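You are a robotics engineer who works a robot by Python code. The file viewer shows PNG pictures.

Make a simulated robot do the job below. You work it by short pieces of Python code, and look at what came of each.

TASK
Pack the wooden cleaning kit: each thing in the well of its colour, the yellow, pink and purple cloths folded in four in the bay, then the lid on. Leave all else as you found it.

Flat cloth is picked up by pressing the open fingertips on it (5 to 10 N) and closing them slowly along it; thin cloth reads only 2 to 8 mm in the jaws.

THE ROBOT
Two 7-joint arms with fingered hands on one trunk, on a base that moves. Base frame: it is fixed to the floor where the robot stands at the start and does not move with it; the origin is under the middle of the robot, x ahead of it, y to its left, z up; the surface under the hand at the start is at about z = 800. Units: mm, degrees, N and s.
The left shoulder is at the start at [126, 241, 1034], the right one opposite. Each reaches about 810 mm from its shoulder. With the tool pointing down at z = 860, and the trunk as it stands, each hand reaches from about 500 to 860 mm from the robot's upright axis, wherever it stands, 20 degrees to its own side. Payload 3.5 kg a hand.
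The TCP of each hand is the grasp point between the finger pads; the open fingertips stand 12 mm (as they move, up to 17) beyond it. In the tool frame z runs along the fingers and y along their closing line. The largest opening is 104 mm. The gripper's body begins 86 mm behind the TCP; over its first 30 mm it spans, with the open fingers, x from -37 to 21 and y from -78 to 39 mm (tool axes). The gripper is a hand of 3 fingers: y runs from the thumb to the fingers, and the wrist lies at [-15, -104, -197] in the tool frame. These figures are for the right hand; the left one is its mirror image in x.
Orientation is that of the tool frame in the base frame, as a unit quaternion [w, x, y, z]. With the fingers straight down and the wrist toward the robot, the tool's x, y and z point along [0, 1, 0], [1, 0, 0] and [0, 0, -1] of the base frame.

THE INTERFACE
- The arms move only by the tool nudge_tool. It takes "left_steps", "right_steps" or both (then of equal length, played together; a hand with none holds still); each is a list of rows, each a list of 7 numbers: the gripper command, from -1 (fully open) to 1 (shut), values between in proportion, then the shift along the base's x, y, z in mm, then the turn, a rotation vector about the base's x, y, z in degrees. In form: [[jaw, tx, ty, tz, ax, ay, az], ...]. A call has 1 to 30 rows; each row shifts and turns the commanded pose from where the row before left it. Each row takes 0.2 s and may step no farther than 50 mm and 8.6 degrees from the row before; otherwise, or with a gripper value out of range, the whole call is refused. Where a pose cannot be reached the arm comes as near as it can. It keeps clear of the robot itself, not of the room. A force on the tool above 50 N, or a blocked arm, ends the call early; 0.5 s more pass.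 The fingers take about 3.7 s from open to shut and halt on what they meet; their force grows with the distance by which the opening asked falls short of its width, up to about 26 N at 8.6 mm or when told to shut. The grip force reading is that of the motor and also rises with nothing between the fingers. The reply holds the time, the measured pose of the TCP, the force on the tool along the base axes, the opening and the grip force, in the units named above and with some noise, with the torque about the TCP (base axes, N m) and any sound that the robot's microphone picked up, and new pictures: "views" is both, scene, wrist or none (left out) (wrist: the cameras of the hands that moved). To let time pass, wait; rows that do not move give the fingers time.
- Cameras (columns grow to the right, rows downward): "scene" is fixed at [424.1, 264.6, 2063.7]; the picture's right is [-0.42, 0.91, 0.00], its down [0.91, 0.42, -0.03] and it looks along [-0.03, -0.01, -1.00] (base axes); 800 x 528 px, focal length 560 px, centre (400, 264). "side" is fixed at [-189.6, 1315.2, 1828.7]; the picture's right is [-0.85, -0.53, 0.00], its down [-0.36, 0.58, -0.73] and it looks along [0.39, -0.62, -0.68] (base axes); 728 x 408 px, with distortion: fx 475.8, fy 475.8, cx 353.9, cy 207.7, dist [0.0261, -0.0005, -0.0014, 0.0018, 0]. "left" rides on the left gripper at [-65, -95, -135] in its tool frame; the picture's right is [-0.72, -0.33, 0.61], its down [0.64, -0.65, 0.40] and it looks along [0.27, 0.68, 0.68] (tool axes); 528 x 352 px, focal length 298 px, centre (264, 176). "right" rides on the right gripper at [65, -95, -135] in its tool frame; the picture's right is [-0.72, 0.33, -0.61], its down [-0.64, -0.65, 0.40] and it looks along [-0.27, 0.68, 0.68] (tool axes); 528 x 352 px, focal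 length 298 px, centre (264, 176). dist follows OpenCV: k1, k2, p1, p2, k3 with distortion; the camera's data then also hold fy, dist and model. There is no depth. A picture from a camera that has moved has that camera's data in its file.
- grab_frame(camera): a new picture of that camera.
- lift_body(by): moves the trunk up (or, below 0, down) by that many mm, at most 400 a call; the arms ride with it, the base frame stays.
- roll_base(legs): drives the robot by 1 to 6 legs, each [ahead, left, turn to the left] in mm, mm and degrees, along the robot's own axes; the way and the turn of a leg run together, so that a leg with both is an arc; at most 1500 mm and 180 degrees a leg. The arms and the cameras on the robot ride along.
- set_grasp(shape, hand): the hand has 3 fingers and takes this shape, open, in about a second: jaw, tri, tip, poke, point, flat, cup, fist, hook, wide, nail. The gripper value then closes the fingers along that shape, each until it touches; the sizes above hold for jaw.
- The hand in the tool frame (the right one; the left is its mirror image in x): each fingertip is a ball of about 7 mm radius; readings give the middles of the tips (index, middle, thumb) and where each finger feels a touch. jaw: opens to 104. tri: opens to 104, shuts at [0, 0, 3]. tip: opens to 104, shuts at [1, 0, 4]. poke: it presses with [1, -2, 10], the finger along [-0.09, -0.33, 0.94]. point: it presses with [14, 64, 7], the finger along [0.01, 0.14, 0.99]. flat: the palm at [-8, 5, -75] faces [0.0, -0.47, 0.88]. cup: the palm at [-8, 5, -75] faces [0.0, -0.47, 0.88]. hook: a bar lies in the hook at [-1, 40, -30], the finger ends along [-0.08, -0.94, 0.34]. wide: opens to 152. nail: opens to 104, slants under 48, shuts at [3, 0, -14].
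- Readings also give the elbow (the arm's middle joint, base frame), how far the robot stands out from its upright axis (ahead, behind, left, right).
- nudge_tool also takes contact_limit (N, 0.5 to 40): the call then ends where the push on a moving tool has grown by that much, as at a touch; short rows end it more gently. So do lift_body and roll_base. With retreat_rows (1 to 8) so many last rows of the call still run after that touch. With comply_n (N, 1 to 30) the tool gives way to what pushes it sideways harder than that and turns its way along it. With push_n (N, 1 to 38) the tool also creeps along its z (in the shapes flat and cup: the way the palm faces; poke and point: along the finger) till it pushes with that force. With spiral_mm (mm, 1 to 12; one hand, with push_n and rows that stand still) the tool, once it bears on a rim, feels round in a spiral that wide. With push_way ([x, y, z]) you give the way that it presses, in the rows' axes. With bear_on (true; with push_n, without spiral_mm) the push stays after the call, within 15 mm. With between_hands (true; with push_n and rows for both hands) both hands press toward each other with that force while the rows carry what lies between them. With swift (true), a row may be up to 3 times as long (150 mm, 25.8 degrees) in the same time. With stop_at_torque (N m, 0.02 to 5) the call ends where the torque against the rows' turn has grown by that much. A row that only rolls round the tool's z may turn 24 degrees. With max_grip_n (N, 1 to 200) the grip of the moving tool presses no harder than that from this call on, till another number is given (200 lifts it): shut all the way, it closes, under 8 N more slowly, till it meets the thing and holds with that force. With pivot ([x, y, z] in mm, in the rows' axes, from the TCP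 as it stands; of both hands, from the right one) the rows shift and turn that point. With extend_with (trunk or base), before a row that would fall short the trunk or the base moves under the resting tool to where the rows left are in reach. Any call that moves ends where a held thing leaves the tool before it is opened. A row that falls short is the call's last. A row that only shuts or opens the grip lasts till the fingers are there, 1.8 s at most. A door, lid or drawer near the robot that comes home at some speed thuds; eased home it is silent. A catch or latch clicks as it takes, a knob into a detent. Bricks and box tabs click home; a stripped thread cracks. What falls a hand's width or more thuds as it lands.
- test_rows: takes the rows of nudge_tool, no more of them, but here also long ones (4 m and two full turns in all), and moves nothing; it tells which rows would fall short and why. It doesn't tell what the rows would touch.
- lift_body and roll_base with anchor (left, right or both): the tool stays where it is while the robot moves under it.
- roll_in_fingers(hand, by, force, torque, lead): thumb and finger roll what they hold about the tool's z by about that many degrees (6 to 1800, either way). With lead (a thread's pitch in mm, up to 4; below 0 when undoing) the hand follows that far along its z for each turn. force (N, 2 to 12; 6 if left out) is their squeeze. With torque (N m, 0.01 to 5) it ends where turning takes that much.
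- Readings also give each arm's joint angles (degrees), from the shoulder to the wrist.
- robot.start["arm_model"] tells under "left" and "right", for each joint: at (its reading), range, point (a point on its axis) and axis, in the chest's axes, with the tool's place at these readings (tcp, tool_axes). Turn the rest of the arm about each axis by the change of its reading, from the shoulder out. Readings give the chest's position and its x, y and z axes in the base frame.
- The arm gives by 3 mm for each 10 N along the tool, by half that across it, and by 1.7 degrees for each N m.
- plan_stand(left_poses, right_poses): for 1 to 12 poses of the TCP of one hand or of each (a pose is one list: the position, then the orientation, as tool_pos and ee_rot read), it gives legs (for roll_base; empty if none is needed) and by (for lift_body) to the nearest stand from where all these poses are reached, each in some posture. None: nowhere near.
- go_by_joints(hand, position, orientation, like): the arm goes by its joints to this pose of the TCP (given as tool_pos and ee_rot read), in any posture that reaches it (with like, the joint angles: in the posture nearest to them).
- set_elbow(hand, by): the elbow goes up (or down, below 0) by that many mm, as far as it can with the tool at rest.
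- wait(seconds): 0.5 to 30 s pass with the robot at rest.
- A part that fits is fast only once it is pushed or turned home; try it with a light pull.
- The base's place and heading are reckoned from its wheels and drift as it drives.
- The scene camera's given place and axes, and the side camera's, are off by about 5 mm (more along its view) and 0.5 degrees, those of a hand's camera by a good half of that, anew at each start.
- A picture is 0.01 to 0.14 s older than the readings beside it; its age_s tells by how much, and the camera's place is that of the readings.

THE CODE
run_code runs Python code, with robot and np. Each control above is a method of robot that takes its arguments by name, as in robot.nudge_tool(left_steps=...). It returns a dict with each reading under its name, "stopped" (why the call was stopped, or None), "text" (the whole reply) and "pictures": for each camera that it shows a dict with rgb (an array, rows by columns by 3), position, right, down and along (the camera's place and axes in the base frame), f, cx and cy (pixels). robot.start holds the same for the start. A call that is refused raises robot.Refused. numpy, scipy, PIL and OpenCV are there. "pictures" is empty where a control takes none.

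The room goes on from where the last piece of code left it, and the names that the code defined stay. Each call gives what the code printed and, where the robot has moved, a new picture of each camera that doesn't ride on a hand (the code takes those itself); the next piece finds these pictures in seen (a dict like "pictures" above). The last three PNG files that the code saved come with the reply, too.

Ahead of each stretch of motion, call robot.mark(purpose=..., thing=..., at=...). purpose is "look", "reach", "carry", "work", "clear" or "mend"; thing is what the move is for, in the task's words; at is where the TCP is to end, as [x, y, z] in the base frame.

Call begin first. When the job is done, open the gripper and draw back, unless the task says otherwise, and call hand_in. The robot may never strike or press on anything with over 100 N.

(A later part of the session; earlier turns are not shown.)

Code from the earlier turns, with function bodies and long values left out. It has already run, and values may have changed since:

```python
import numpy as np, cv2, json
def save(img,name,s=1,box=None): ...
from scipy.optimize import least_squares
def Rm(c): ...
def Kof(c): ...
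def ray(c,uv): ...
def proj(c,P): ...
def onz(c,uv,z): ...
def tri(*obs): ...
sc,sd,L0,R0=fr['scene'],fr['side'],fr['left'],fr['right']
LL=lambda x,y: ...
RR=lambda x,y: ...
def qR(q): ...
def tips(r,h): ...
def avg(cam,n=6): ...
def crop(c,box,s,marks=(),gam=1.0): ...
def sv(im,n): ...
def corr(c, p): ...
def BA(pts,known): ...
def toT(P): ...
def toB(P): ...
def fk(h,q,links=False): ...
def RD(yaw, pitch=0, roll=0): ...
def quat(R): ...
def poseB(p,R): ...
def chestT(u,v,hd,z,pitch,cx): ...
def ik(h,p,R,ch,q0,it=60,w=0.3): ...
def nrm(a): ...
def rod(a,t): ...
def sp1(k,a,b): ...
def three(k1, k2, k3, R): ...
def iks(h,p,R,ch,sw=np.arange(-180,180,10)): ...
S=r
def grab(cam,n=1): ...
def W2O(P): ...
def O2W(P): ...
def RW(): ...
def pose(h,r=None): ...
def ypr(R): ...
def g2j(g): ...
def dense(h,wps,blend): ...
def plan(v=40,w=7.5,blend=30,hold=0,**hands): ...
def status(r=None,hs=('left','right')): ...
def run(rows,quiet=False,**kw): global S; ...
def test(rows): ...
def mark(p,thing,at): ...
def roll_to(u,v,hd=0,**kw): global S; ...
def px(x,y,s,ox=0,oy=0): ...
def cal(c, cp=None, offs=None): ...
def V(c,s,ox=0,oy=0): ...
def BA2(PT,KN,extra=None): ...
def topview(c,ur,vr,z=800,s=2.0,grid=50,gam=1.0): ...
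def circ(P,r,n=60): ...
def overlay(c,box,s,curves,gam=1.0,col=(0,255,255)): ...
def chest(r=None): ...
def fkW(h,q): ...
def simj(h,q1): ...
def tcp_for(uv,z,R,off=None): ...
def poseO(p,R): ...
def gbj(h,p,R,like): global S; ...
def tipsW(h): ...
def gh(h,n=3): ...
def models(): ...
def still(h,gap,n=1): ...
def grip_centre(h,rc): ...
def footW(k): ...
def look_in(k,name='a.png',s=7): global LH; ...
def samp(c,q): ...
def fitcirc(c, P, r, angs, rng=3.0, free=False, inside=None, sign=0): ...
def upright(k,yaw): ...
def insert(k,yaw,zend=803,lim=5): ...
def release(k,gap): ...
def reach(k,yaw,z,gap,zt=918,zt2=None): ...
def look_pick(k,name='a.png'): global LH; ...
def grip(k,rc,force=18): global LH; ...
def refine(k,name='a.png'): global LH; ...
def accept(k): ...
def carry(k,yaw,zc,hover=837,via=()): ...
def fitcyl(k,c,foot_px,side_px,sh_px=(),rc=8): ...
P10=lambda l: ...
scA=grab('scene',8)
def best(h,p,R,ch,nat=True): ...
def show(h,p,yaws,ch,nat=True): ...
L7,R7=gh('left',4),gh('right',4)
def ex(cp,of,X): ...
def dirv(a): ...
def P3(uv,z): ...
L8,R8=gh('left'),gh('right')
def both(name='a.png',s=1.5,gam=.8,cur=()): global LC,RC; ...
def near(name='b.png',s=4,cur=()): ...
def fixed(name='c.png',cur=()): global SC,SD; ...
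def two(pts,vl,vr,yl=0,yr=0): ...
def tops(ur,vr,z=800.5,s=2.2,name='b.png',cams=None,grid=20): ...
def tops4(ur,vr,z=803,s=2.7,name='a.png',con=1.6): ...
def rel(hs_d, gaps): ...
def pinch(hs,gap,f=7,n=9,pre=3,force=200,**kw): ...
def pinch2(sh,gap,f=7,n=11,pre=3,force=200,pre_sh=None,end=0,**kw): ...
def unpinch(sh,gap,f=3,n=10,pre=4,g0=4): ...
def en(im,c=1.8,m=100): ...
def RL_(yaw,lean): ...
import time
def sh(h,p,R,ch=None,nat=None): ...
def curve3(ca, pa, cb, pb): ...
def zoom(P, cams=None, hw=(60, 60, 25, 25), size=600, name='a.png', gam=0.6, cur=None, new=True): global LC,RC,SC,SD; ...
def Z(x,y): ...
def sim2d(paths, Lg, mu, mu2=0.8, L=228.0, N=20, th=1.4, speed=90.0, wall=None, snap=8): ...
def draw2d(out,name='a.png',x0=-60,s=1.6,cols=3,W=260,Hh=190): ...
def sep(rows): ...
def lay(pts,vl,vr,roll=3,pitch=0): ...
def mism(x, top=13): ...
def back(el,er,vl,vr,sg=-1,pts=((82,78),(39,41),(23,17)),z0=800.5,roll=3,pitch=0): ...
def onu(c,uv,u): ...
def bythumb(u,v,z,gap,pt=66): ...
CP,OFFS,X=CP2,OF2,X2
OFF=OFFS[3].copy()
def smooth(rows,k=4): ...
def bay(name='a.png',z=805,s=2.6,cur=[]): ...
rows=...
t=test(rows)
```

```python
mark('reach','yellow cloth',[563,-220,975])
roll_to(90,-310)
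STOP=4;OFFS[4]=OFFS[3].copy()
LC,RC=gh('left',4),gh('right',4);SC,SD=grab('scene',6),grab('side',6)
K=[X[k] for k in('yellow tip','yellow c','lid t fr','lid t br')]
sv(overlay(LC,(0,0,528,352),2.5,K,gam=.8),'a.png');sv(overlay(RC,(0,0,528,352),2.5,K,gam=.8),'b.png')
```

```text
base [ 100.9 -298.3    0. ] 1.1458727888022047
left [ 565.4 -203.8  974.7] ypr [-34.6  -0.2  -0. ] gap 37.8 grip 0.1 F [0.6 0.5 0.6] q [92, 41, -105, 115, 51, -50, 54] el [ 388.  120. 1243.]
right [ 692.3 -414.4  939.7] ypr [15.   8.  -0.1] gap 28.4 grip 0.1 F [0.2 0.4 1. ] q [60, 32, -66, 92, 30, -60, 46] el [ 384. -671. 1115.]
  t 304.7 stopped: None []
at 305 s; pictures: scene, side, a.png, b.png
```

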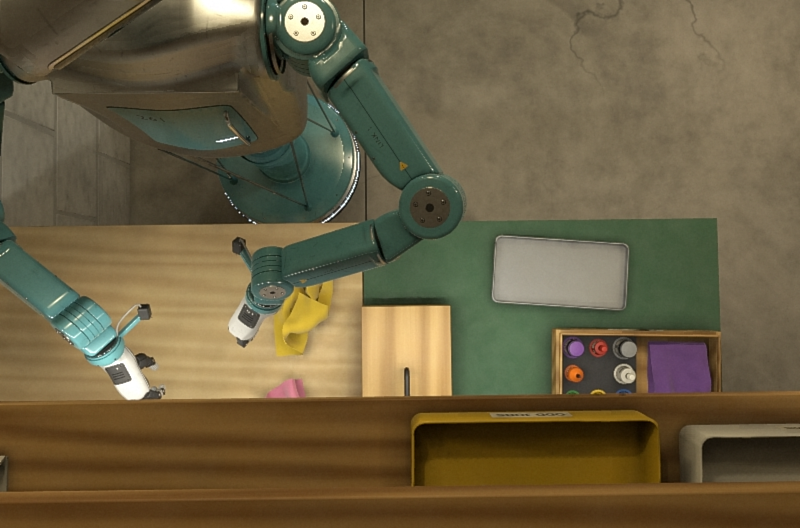

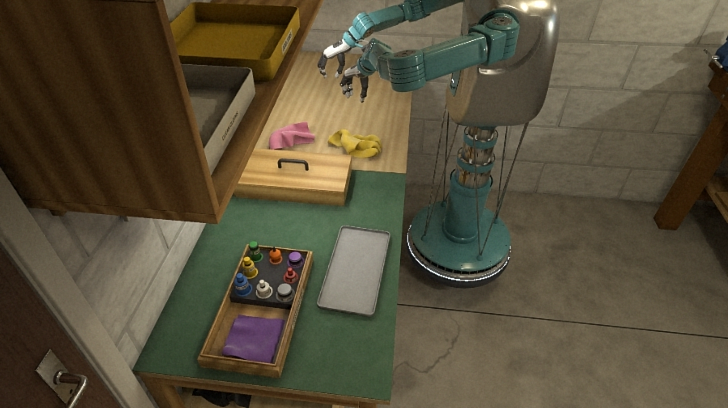

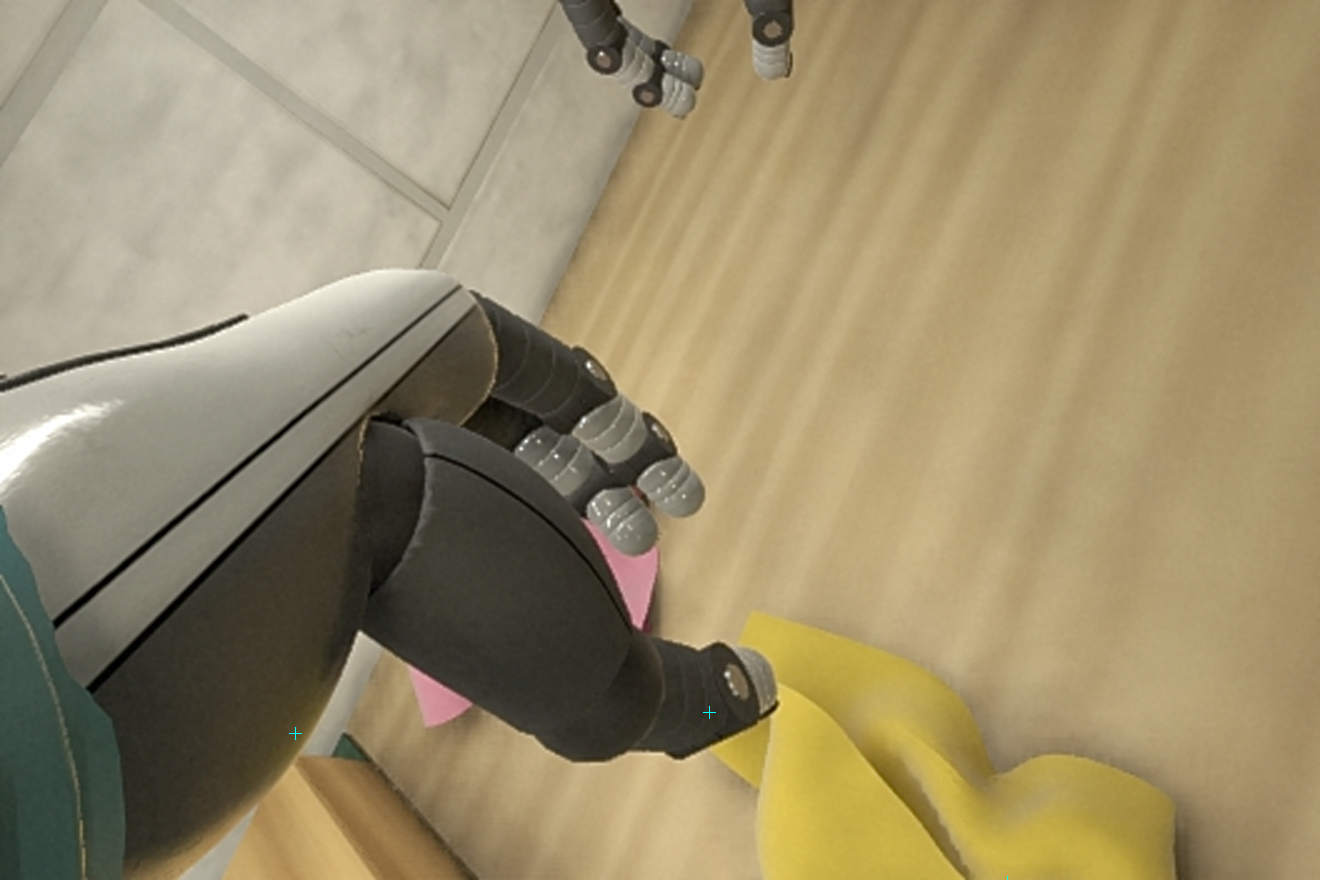

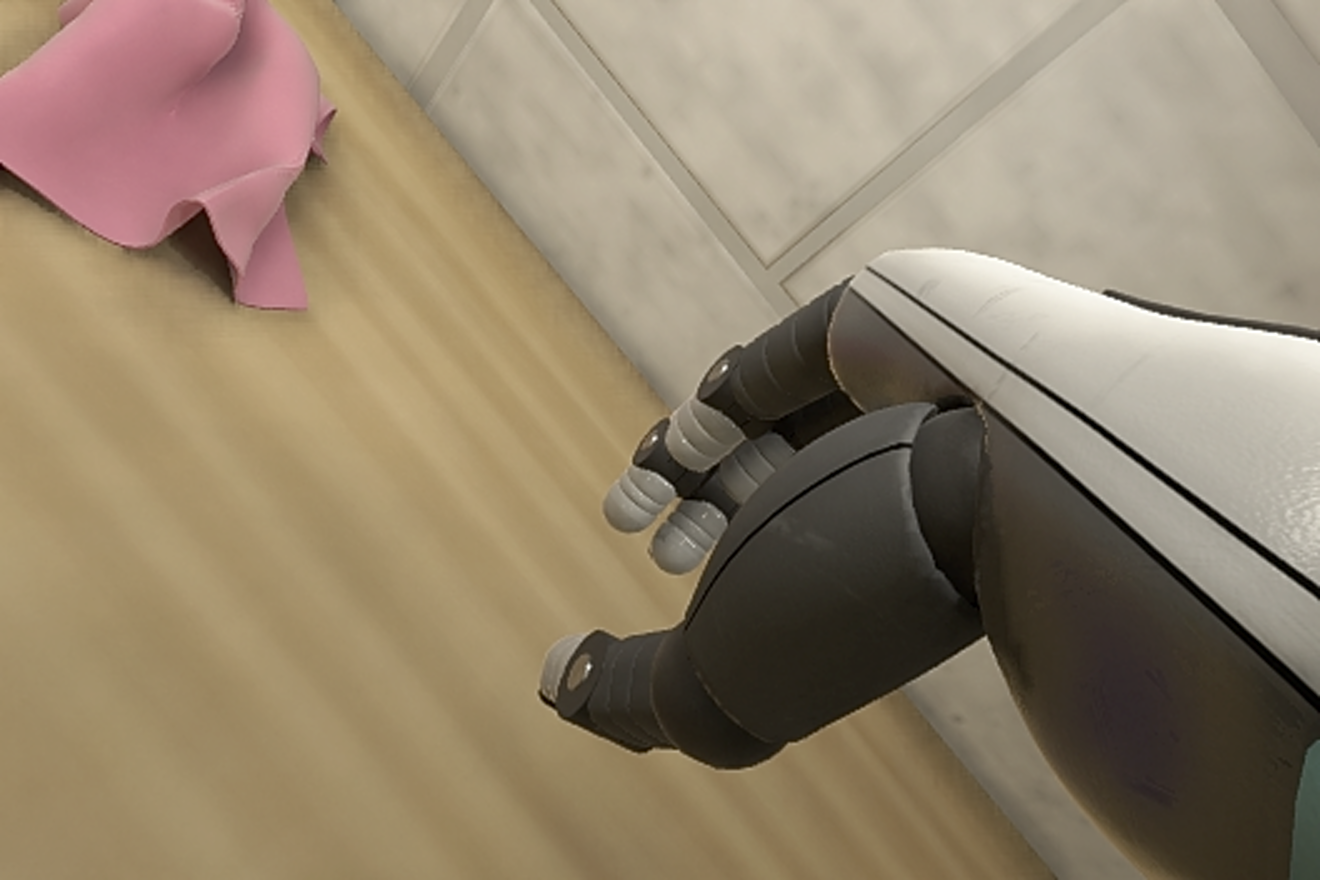

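```python
L9,R9=LC,RC
old={k:v for k,v in globals().items() if isinstance(v,dict) and 'rgb' in v and v.get('name') in('left','right') and k not in('LC','RC','c','cr','cc','L_','R_')}
P=np.array([570,-160,815.]);good=[]
for k,c in old.items():
    cc=cal(c)
    if (P-cc['position'])@cc['along']>50:
        q=proj(cc,P)
        if 0<q[0]<528 and 0<q[1]<352: good.append(k);print(k,q.round(),cc['position'].round())
zoom(P,cams=[old[k] for k in good[:2]]+[scA,SD],hw=(120,120,55,35),size=700,cur=[],new=False)
```

```text
R0 [162. 152.] [ 369.  -78. 1112.]
L1 [505.  36.] [ 367.  277. 1316.]
R1 [112. 212.] [ 370.  -77. 1331.]
L2 [  2. 342.] [ 472. -140. 1030.]
R3 [276. 320.] [ 426.   69. 1133.]
R1_ [290. 189.] [ 529. -593. 1044.]
L9 [351. 319.] [ 447. -202. 1112.]
at 305 s; pictures: a.png
```

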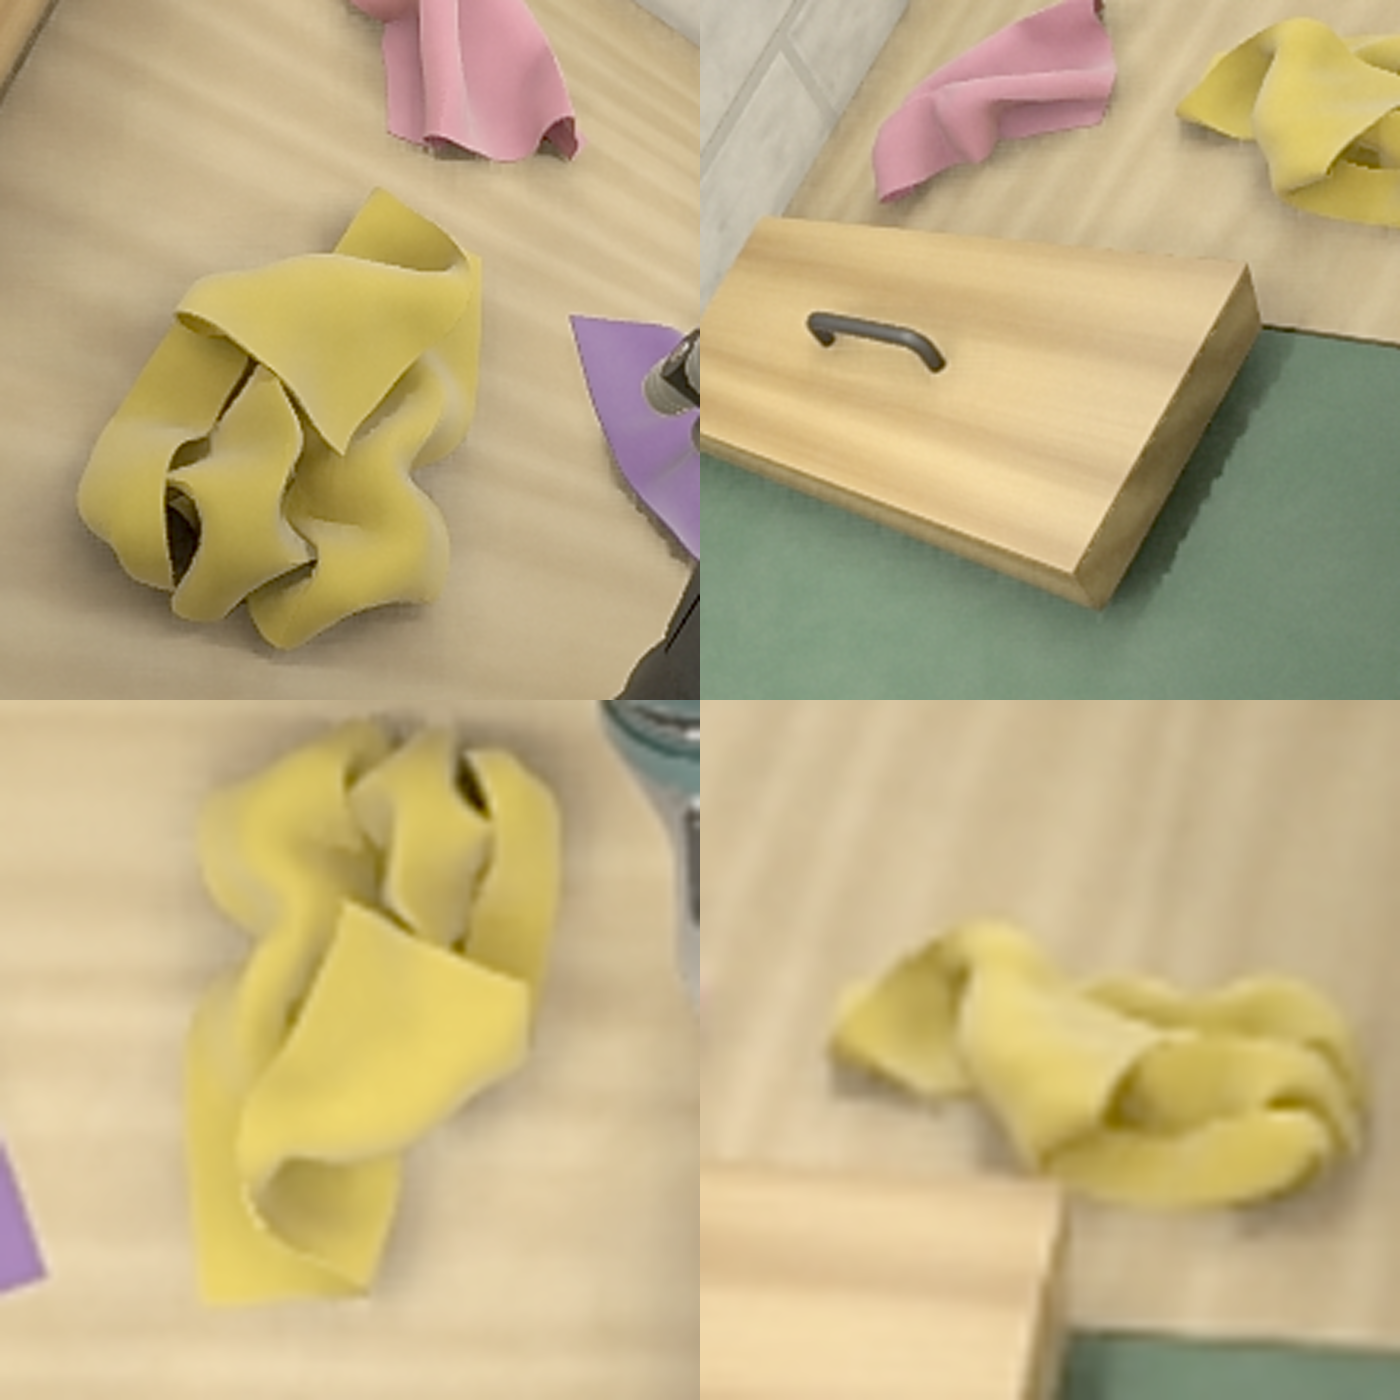

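```python
y3s=(scA,Z(205,1305)[1]);y3r=(R0,Z(481,258)[1]);y1r=(R0,Z(343,455)[1])
print(onz(cal(scA),[y3s[1]],800),onz(cal(R0),[y3r[1]],800),onz(cal(L9),[px(751,611,2.5)],800))
pc=onz(cal(R9),[px(308,310,2.5)],800)[0];print(pc)
zoom(pc,cams=[R9,L7,L8,SD],hw=(60,60,60,20),size=450,new=False)
```

```text
[ 659.2 -216.4  800. ] [ 658.8 -216.3  800. ] [ 666.4 -205.3  800. ]
791.2957650409128
Traceback (most recent call last):
  File "code123", line 4, in <module>
    zoom(pc,cams=[R9,L7,L8,SD],hw=(60,60,60,20),size=450,new=False)
    ~~~~^^^^^^^^^^^^^^^^^^^^^^^^^^^^^^^^^^^^^^^^^^^^^^^^^^^^^^^^^^^
  File "code91", line 8, in zoom
    q=proj(cal(c),np.array(P,float));H,W=c['rgb'].shape[:2]
  File "code3", line 15, in proj
    P=np.array(P,float).reshape(-1,3)
ValueError: cannot reshape array of size 1 into shape (3)
at 305 s; pictures: none, as the robot has not moved
```

```python
pc=onz(cal(R9),[px(308,310,2.5)],800);print(pc)
zoom(pc-[7,11,0],cams=[R9,L7,L8,SD],hw=(60,60,60,20),size=450,new=False)
sv(crop(L9,(100,280,200,352),8,gam=.7),'b.png')
```

```text
[ 791.3 -263.9  800. ]
at 305 s; pictures: a.png, b.png
```

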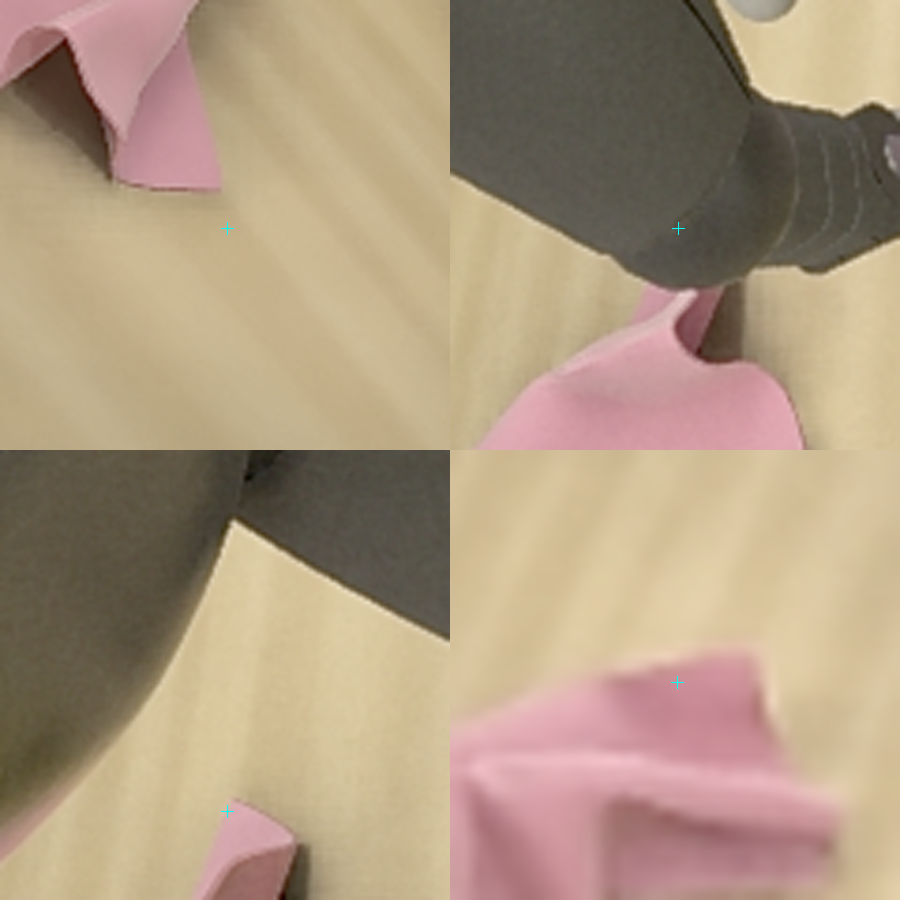

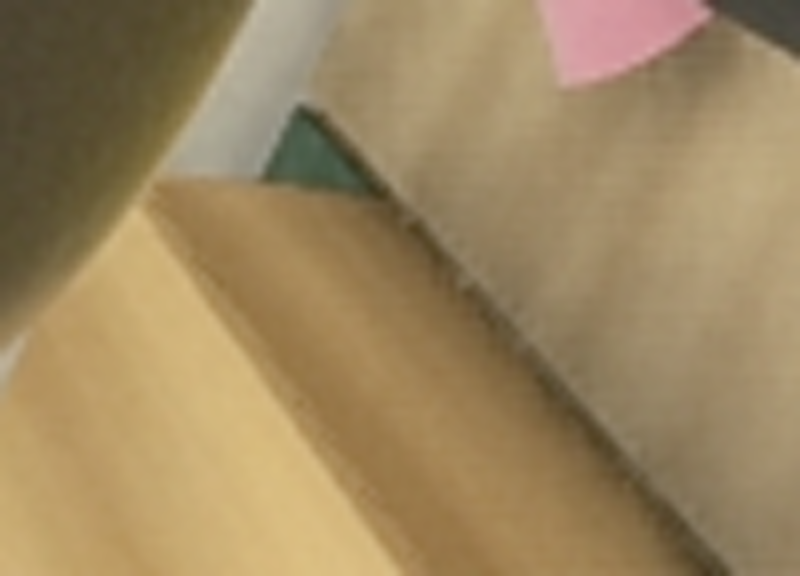

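```python
def reg(pts,lines=()):
    # pts: (camera, pixel, true point); lines: (camera, pixel, z, u or None) on edges that run along v
    global OFF
    def res(x):
        of=dict(OFFS);of[STOP]=x[:3];r=[]
        for c,uv,P in pts: r+=list((proj(cal(c,CP,of),np.array(P,float))-uv)/.6)
        for c,uv,z,u in lines: r.append((onz(cal(c,CP,of),[uv],z)[0]-(x[3] if u is None else u))/1.5)
        return np.r_[r,(x[:3]-OFFS[STOP-1])/[15,15,1],(x[3]-950)/20]
    s=least_squares(res,np.r_[OFFS[STOP],950.]);print(s.x.round(2),s.fun.round(1));OFFS[STOP]=s.x[:3].copy();OFF=OFFS[STOP].copy()
reg([(L9,px(751,611,2.5),[659,-216.3,800]),(L9,px(140,190,8,100,280),X['lid t br'])],[(R9,px(x,y,2.5),799.5,None) for x,y in[(335,0),(670,405),(1060,880)]]+[(L9,px(x,y,2.5),799.5,None) for x,y in[(693,0),(545,322)]])
status()
Y1=np.array([517.6,-159.4,829.3])
for y in(10,25,40):
    for pt in(30,45): sh('left',[535,-153,828],RD(y,pt),nat=True)
sv(np.hstack([topview(R0,(440,620),(-240,-70),z=825,s=4,grid=20,gam=.8),topview(scA,(440,620),(-240,-70),z=825,s=4,grid=20,gam=.8)]),'a.png')
```

```text
[ -1.9  -0.3   1.6 956.3] [ 3.1  0.4 -6.7 -2.2  2.5  2.2 -0.1  0.3 -5.   0.  -0.2  1.1  0.3]
left [ 560.6 -212.2  974.7] ypr [-35.7  -0.2  -0. ] gap 37.8 grip 0.1 F [0.6 0.5 0.6] q [92, 41, -105, 115, 51, -50, 54] el [ 390.  115. 1243.]
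right [ 683.3 -425.3  939.7] ypr [13.9  8.  -0.1] gap 28.4 grip 0.1 F [0.2 0.4 1. ] q [60, 32, -66, 92, 30, -60, 46] el [ 370. -676. 1115.]
  t 304.7 stopped: None []
   left [ 535 -153  828] [10. 30.  0.] 36 40 [12.0, 28.0, -57.0, 107.0, -46.0, -69.0, 84.0] [192.0, 59.0, 988.0]
   left [ 535 -153  828] [10. 45.  0.] 45 40 [10.0, 26.0, -62.0, 98.0, -69.0, -69.0, 101.0] [183.0, 51.0, 983.0]
   left [ 535 -153  828] [25. 30.  0.] 36 20 [7.0, 13.0, -48.0, 101.0, -56.0, -76.0, 82.0] [171.0, -11.0, 964.0]
   left [ 535 -153  828] [25. 45. -0.] 35 20 [6.0, 13.0, -53.0, 91.0, -75.0, -76.0, 97.0] [167.0, -17.0, 963.0]
   left [ 535 -153  828] [40. 30.  0.] 25 10 [8.0, 2.0, -45.0, 92.0, -63.0, -86.0, 85.0] [181.0, -67.0, 962.0]
   left [ 535 -153  828] [40. 45.  0.] 23 10 [8.0, 1.0, -49.0, 80.0, -79.0, -87.0, 98.0] [180.0, -77.0, 962.0]
at 305 s; pictures: a.png
```

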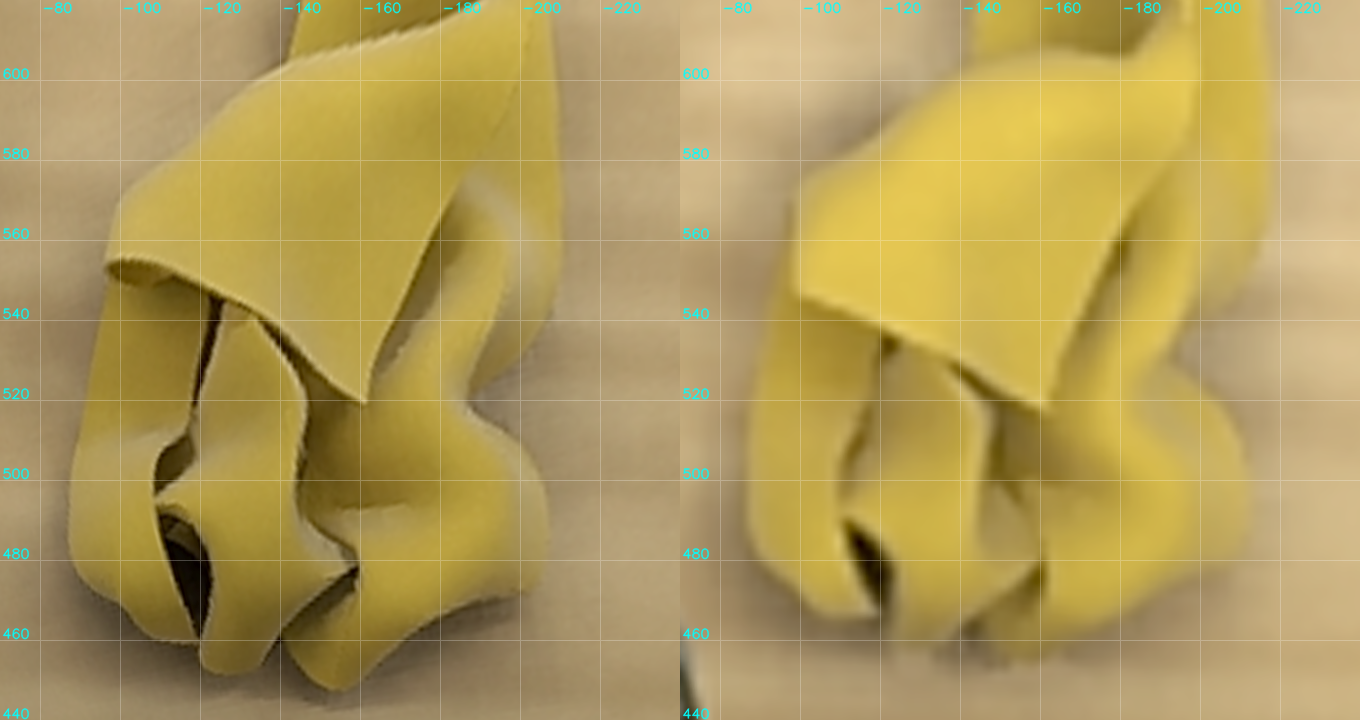

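```python
reg([(L9,px(751,611,2.5),[659,-216.3,800])],[(R9,px(x,y,2.5),799.5,None) for x,y in[(335,0),(670,405),(1060,880)]]+[(L9,px(x,y,2.5),799.5,None) for x,y in[(693,0),(545,322)]])
status()
def byth(p,R,gap): return (np.array(p,float)-R@[0,-(gap/2+8.3),3],R,gap)
RG=RD(22,35)
rows=plan(left=[([520,-185,915],RD(0,20),30),byth([492,-169,848],RG,30)],right=[([620,-450,945],RD(10,4,35),40),([550,-470,935],RD(10,0,70),50)],v=[22,16],blend=20,hold=1)
t=test(rows);print(len(rows['left_steps']),t)
if 'short' not in t:
    mark('reach','yellow cloth corner',[530,-155,832]);run(rows)
zoom(Y1,hw=(110,110,40,35),size=600,cur=[Y1])
```

```text
[  1.2   2.    1.5 954.3] [ 0.   0.   1.9  2.1  0.5  0.7 -5.2  0.3 -0.   1.   0.2]
left [ 558.  -213.1  974.7] ypr [-35.6  -0.2  -0. ] gap 37.8 grip 0.1 F [0.6 0.5 0.6] q [92, 41, -105, 115, 51, -50, 54] el [ 387.  114. 1243.]
right [ 681.2 -425.9  939.7] ypr [14.   8.  -0.1] gap 28.4 grip 0.1 F [0.2 0.4 1. ] q [60, 32, -66, 92, 30, -60, 46] el [ 368. -677. 1115.]
  t 304.7 stopped: None []
13 every row is in reach
left fingertips at the last pose, as now bent (base frame): [[548.0, 97.0, 876.0], [536.0, 108.0, 876.0], [513.0, 67.0, 845.0]]
right fingertips at the last pose, as now bent (base frame): [[716.0, -156.0, 939.0], [719.0, -161.0, 923.0], [681.0, -185.0, 934.0]]
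left [ 508.3 -161.5  863.8] ypr [22.1 35.2  0. ] gap 29.5 grip 0.0 F [-0.   0.4 -0.5] q [49, 25, -105, 109, -26, -112, 114] el [ 334.   43. 1053.]
right [ 550.1 -469.3  935.6] ypr [ 9.7  0.3 70. ] gap 47.5 grip 0.1 F [ 3.4 -1.6  0.2] q [20, 48, -34, 89, 128, -38, -11] el [ 221. -754. 1061.]
  t 307.6 stopped: None ["left joints allow a turn about the tool's z of: [140.0, -70.0]", "right joints allow a turn about the tool's z of: [160.0, -70.0]"]
at 308 s; pictures: scene, side, a.png
```

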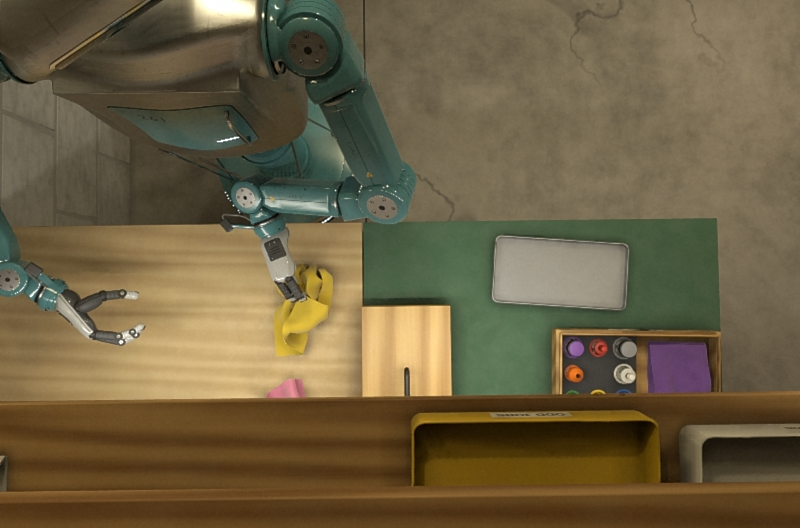

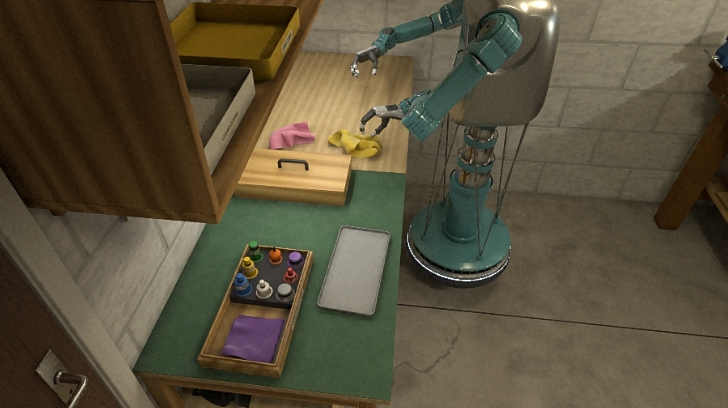

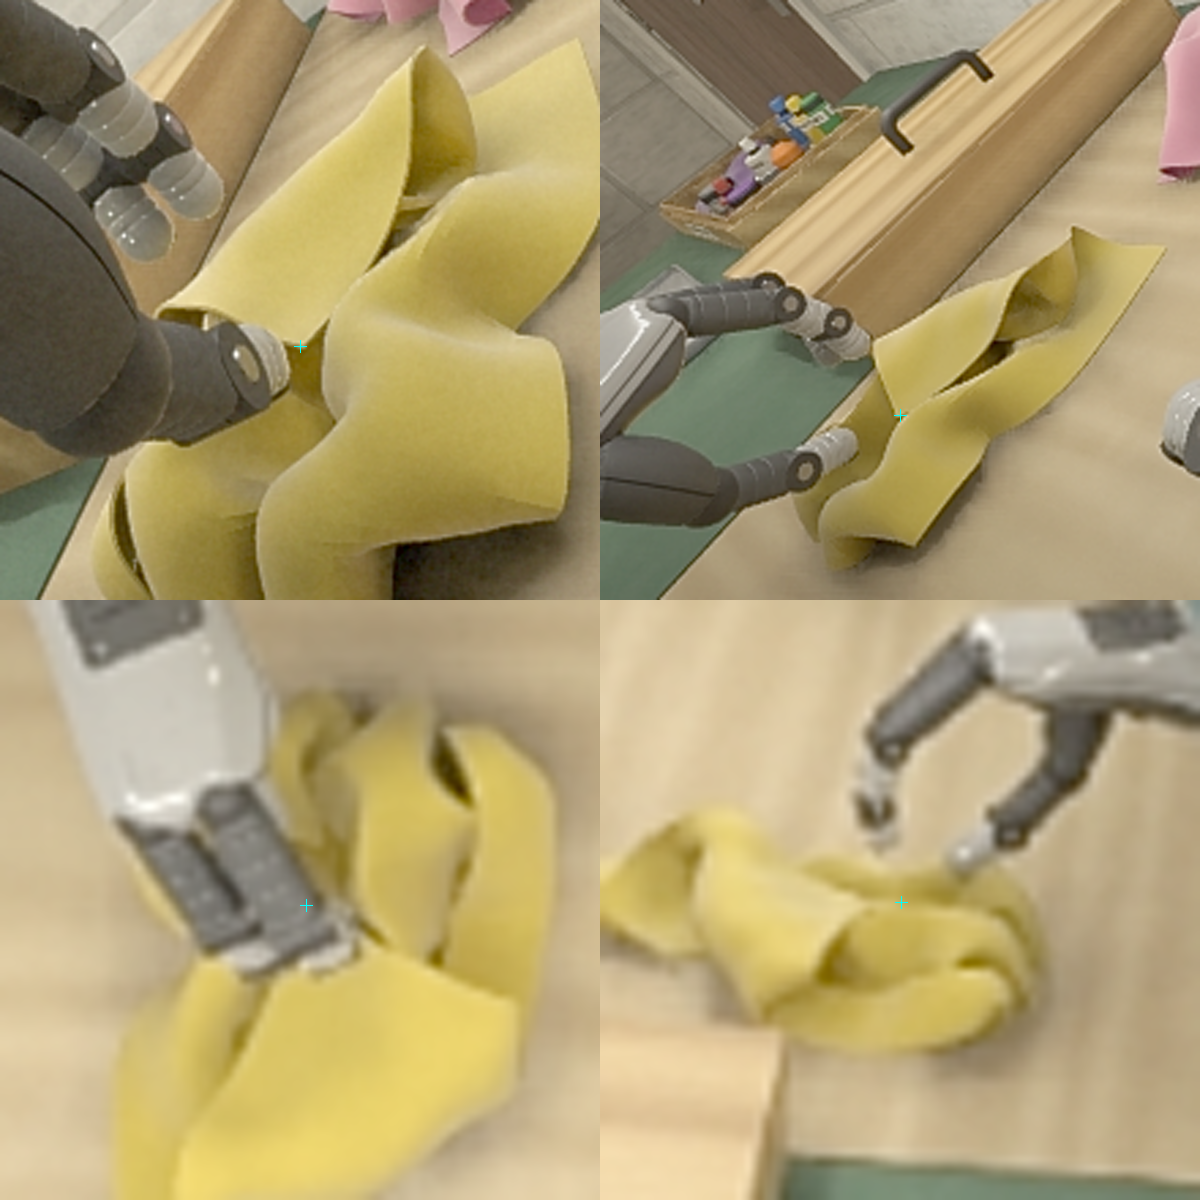

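```python
print(tri(Z(304,346),Z(901,418),y1r))
print('right edge',curve3(Z(0,0)[0],[Z(*q)[1] for q in[(322,322),(345,295),(375,263),(402,205)]],cal(R0),[px(x,y,700/240,proj(cal(R0),[570,-160,815])[0].astype(int)-120,proj(cal(R0),[570,-160,815])[1].astype(int)-120) for x,y in[(343,455),(360,425),(420,355),(455,315),(472,280)]]))
print('left edge',curve3(Z(700,0)[0],[Z(*q)[1] for q in[(893,398),(885,380),(874,347)]],Z(0,0)[0],[Z(*q)[1] for q in[(304,346),(280,338),(250,322),(190,307),(160,313)]]))
```

```text
(array([590.8,  17.5, 739.4]), [array([-43.2,  49.3]), array([ 22.1, -23.8]), array([31.1, 23.1])])
right edge [([525.4, -162.7, 827.8], np.float64(0.05)), ([535.1, -166.1, 826.0], np.float64(0.12)), ([546.4, -171.6, 823.8], np.float64(0.13)), ([563.2, -179.4, 826.0], np.float64(0.12))]
left edge [([522.4, -150.2, 834.5], np.float64(0.04)), ([527.5, -139.4, 839.6], np.float64(0.06)), ([539.9, -108.6, 843.6], np.float64(0.43))]
at 308 s; pictures: none, as the robot has not moved
```

```python
rows=plan(left=[byth([500,-163,824],RG,30),byth([518,-156.5,819],RG,30),byth([535,-152.5,821],RG,26),byth([537,-152,831],RG,14)],v=[10,8,6,4],blend=5,hold=1)
t=test(rows);print(len(rows['left_steps']),t)
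if 'short' not in t:
    mark('reach','yellow cloth corner',[545,-149,842]);run(rows)
zoom(Y1,hw=(90,70,30,25),size=550,cur=[])
```

```text
12 every row is in reach
left fingertips at the last pose, as now bent (base frame): [[574.0, 123.0, 852.0], [562.0, 134.0, 852.0], [545.0, 99.0, 827.0]]
left [ 546.9 -148.   841.8] ypr [22.  35.2  0.1] gap 10.1 grip 0.2 F [-0.1  0.2 -1.5] q [47, 26, -100, 101, -28, -102, 113] el [ 326.   48. 1049.]
  t 310.4 stopped: None ["left joints allow a turn about the tool's z of: [120.0, -100.0]"]
at 311 s; pictures: scene, side, a.png
```

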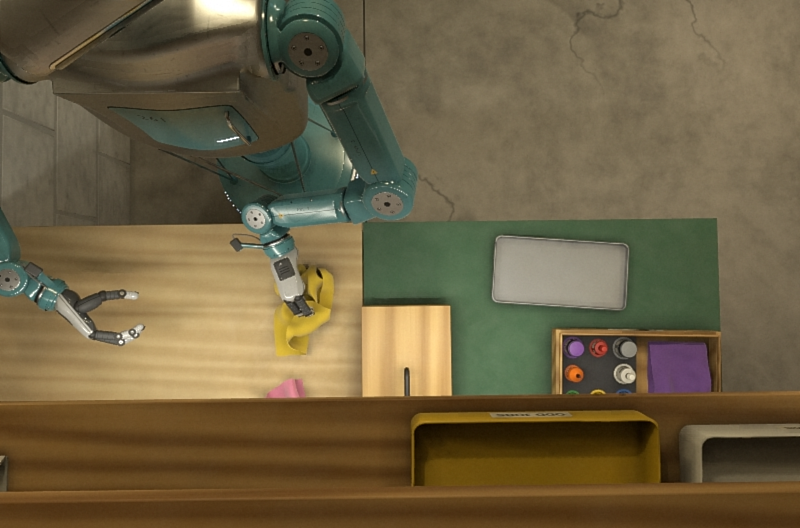

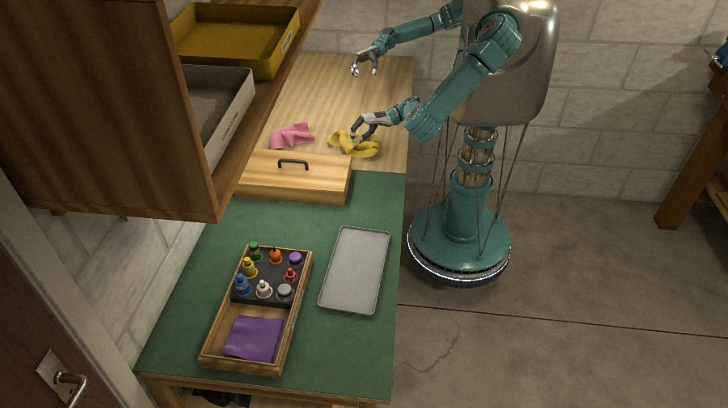

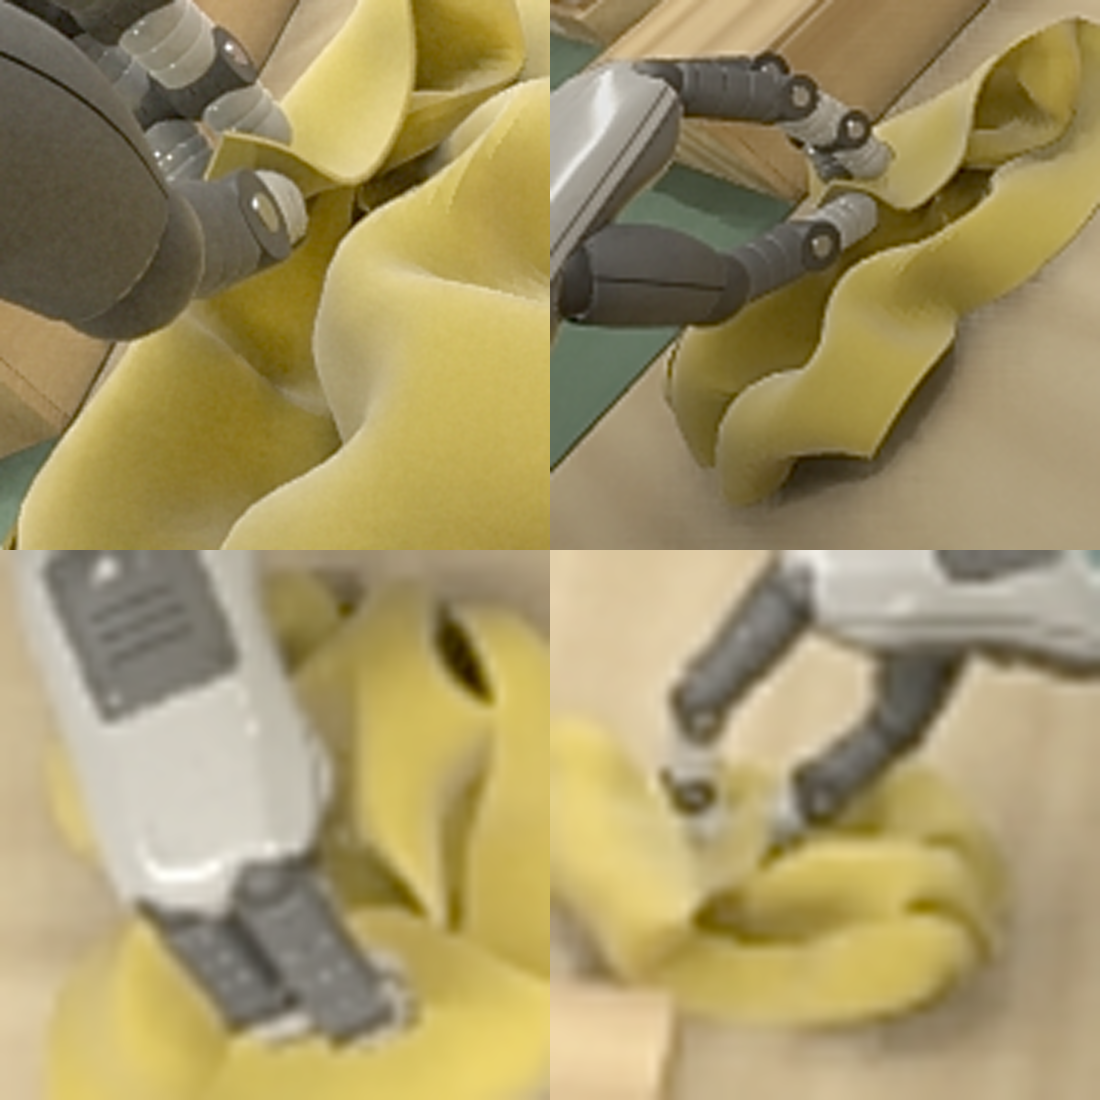

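```python
rows=plan(left=[([546,-149,841],RG,0)],v=3);rows['left_steps']+=[[1.,0,0,0,0,0,0]]
mark('work','yellow cloth corner',[546,-149,841]);run(rows,max_grip_n=18,quiet=True);print(S['left_fingertips'],S['left_finger_force'])
rows=smooth(plan(left=[([555,-165,900],RD(18,24,-5)),([565,-240,1040],RD(6,6,-32)),([570,-300,1140],RD(0,0,-50))],v=[16,26,24],blend=25,hold=1))
t=test(rows);print(len(rows['left_steps']),t)
if 'short' not in t:
    mark('carry','yellow cloth',[570,-300,1140]);run(rows)
both();fixed()
```

```text
[[-6.8, 5.4, 4.4], [10.4, 4.1, 4.8], [0.0, -7.0, 4.6]] 5.6
20 every row is in reach
left fingertips at the last pose, as now bent (base frame): [[652.0, -19.0, 1142.0], [647.0, -9.0, 1128.0], [640.0, -20.0, 1137.0]]
left [ 570.  -299.9 1139.5] ypr [  0.2   0.  -49.7] gap 0.0 grip 17.5 F [ 1.7 -1.1  0.5] q [73, 40, -66, 122, 48, -56, 100] el [ 374.  114. 1181.]
  t 316.0 stopped: None ["left joints allow a turn about the tool's z of: [40.0, -110.0]"]
at 317 s; pictures: scene, side, a.png, c.png
```

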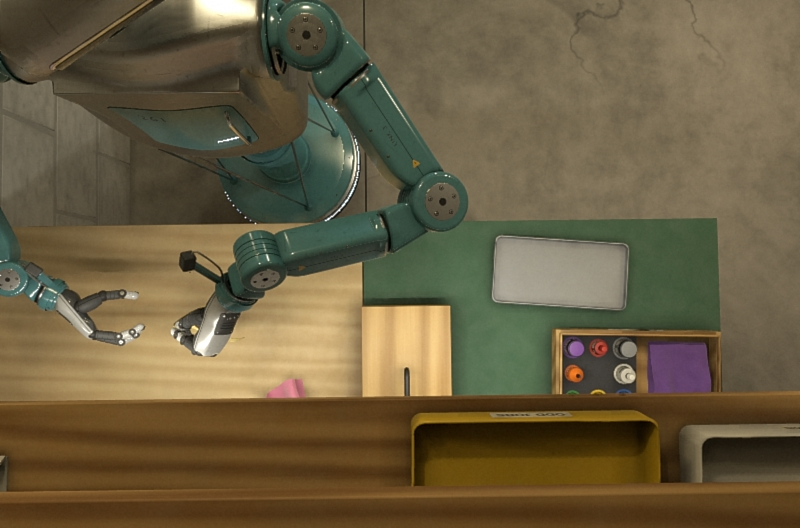

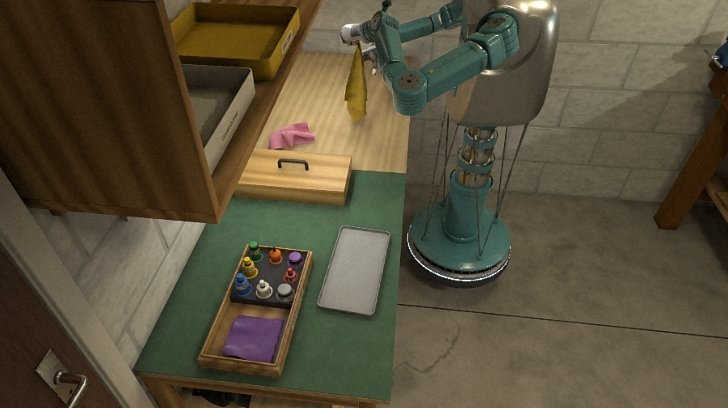

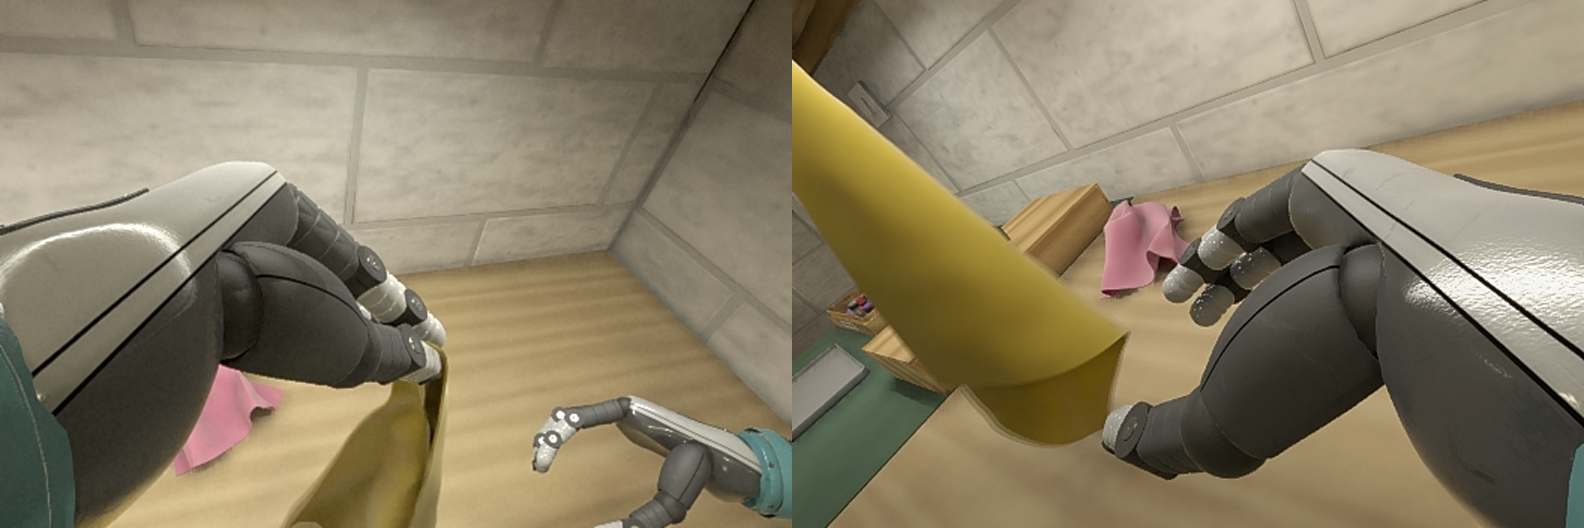

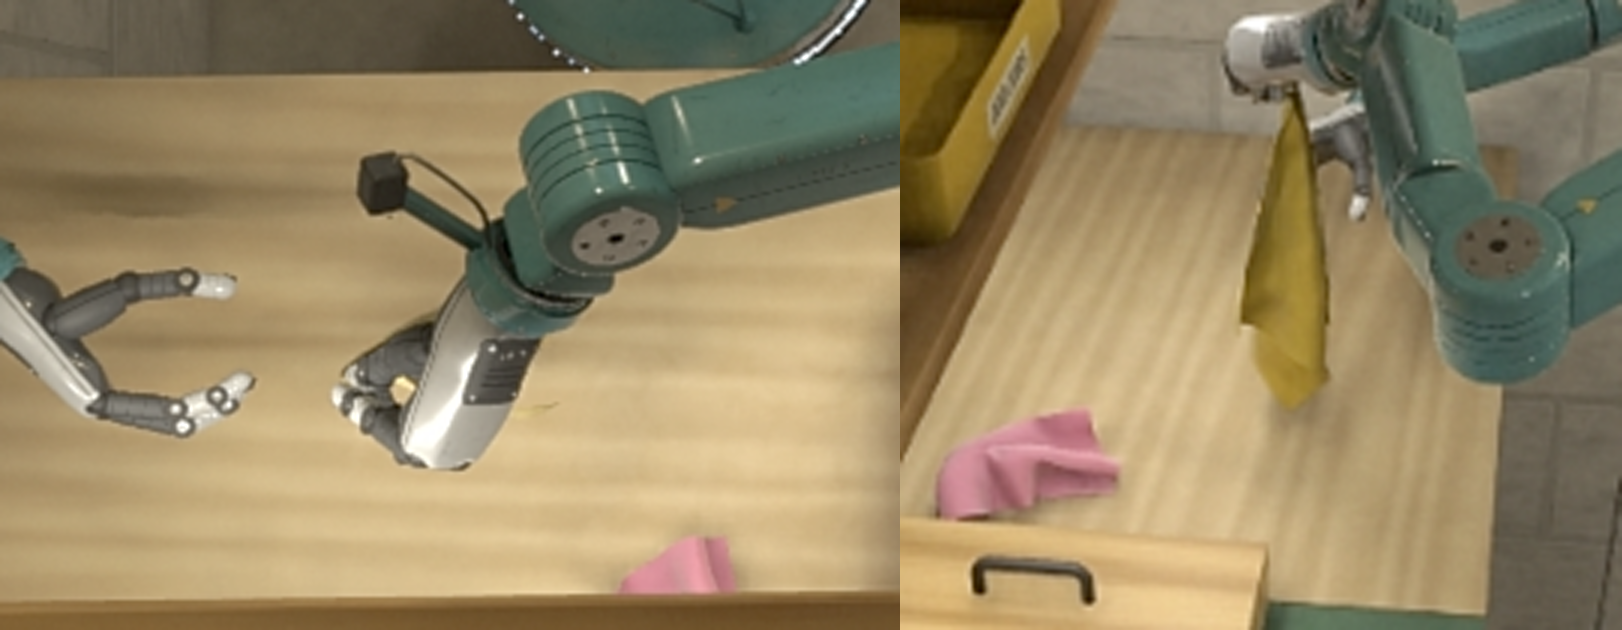

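```python
time.sleep(1)
LC,RC,SC,SD=gh('left',2),gh('right',2),grab('scene',4),grab('side',4)
sv(np.hstack([crop(LC,(180,210,330,352),5,gam=.6),cv2.resize(crop(RC,(0,30,260,310),2.6,gam=.6),(660,710))]),'b.png')
zoom([560,-310,900],hw=(70,90,45,40),size=600,cur=[],new=False)
```

```text
at 320 s; pictures: b.png, a.png
```

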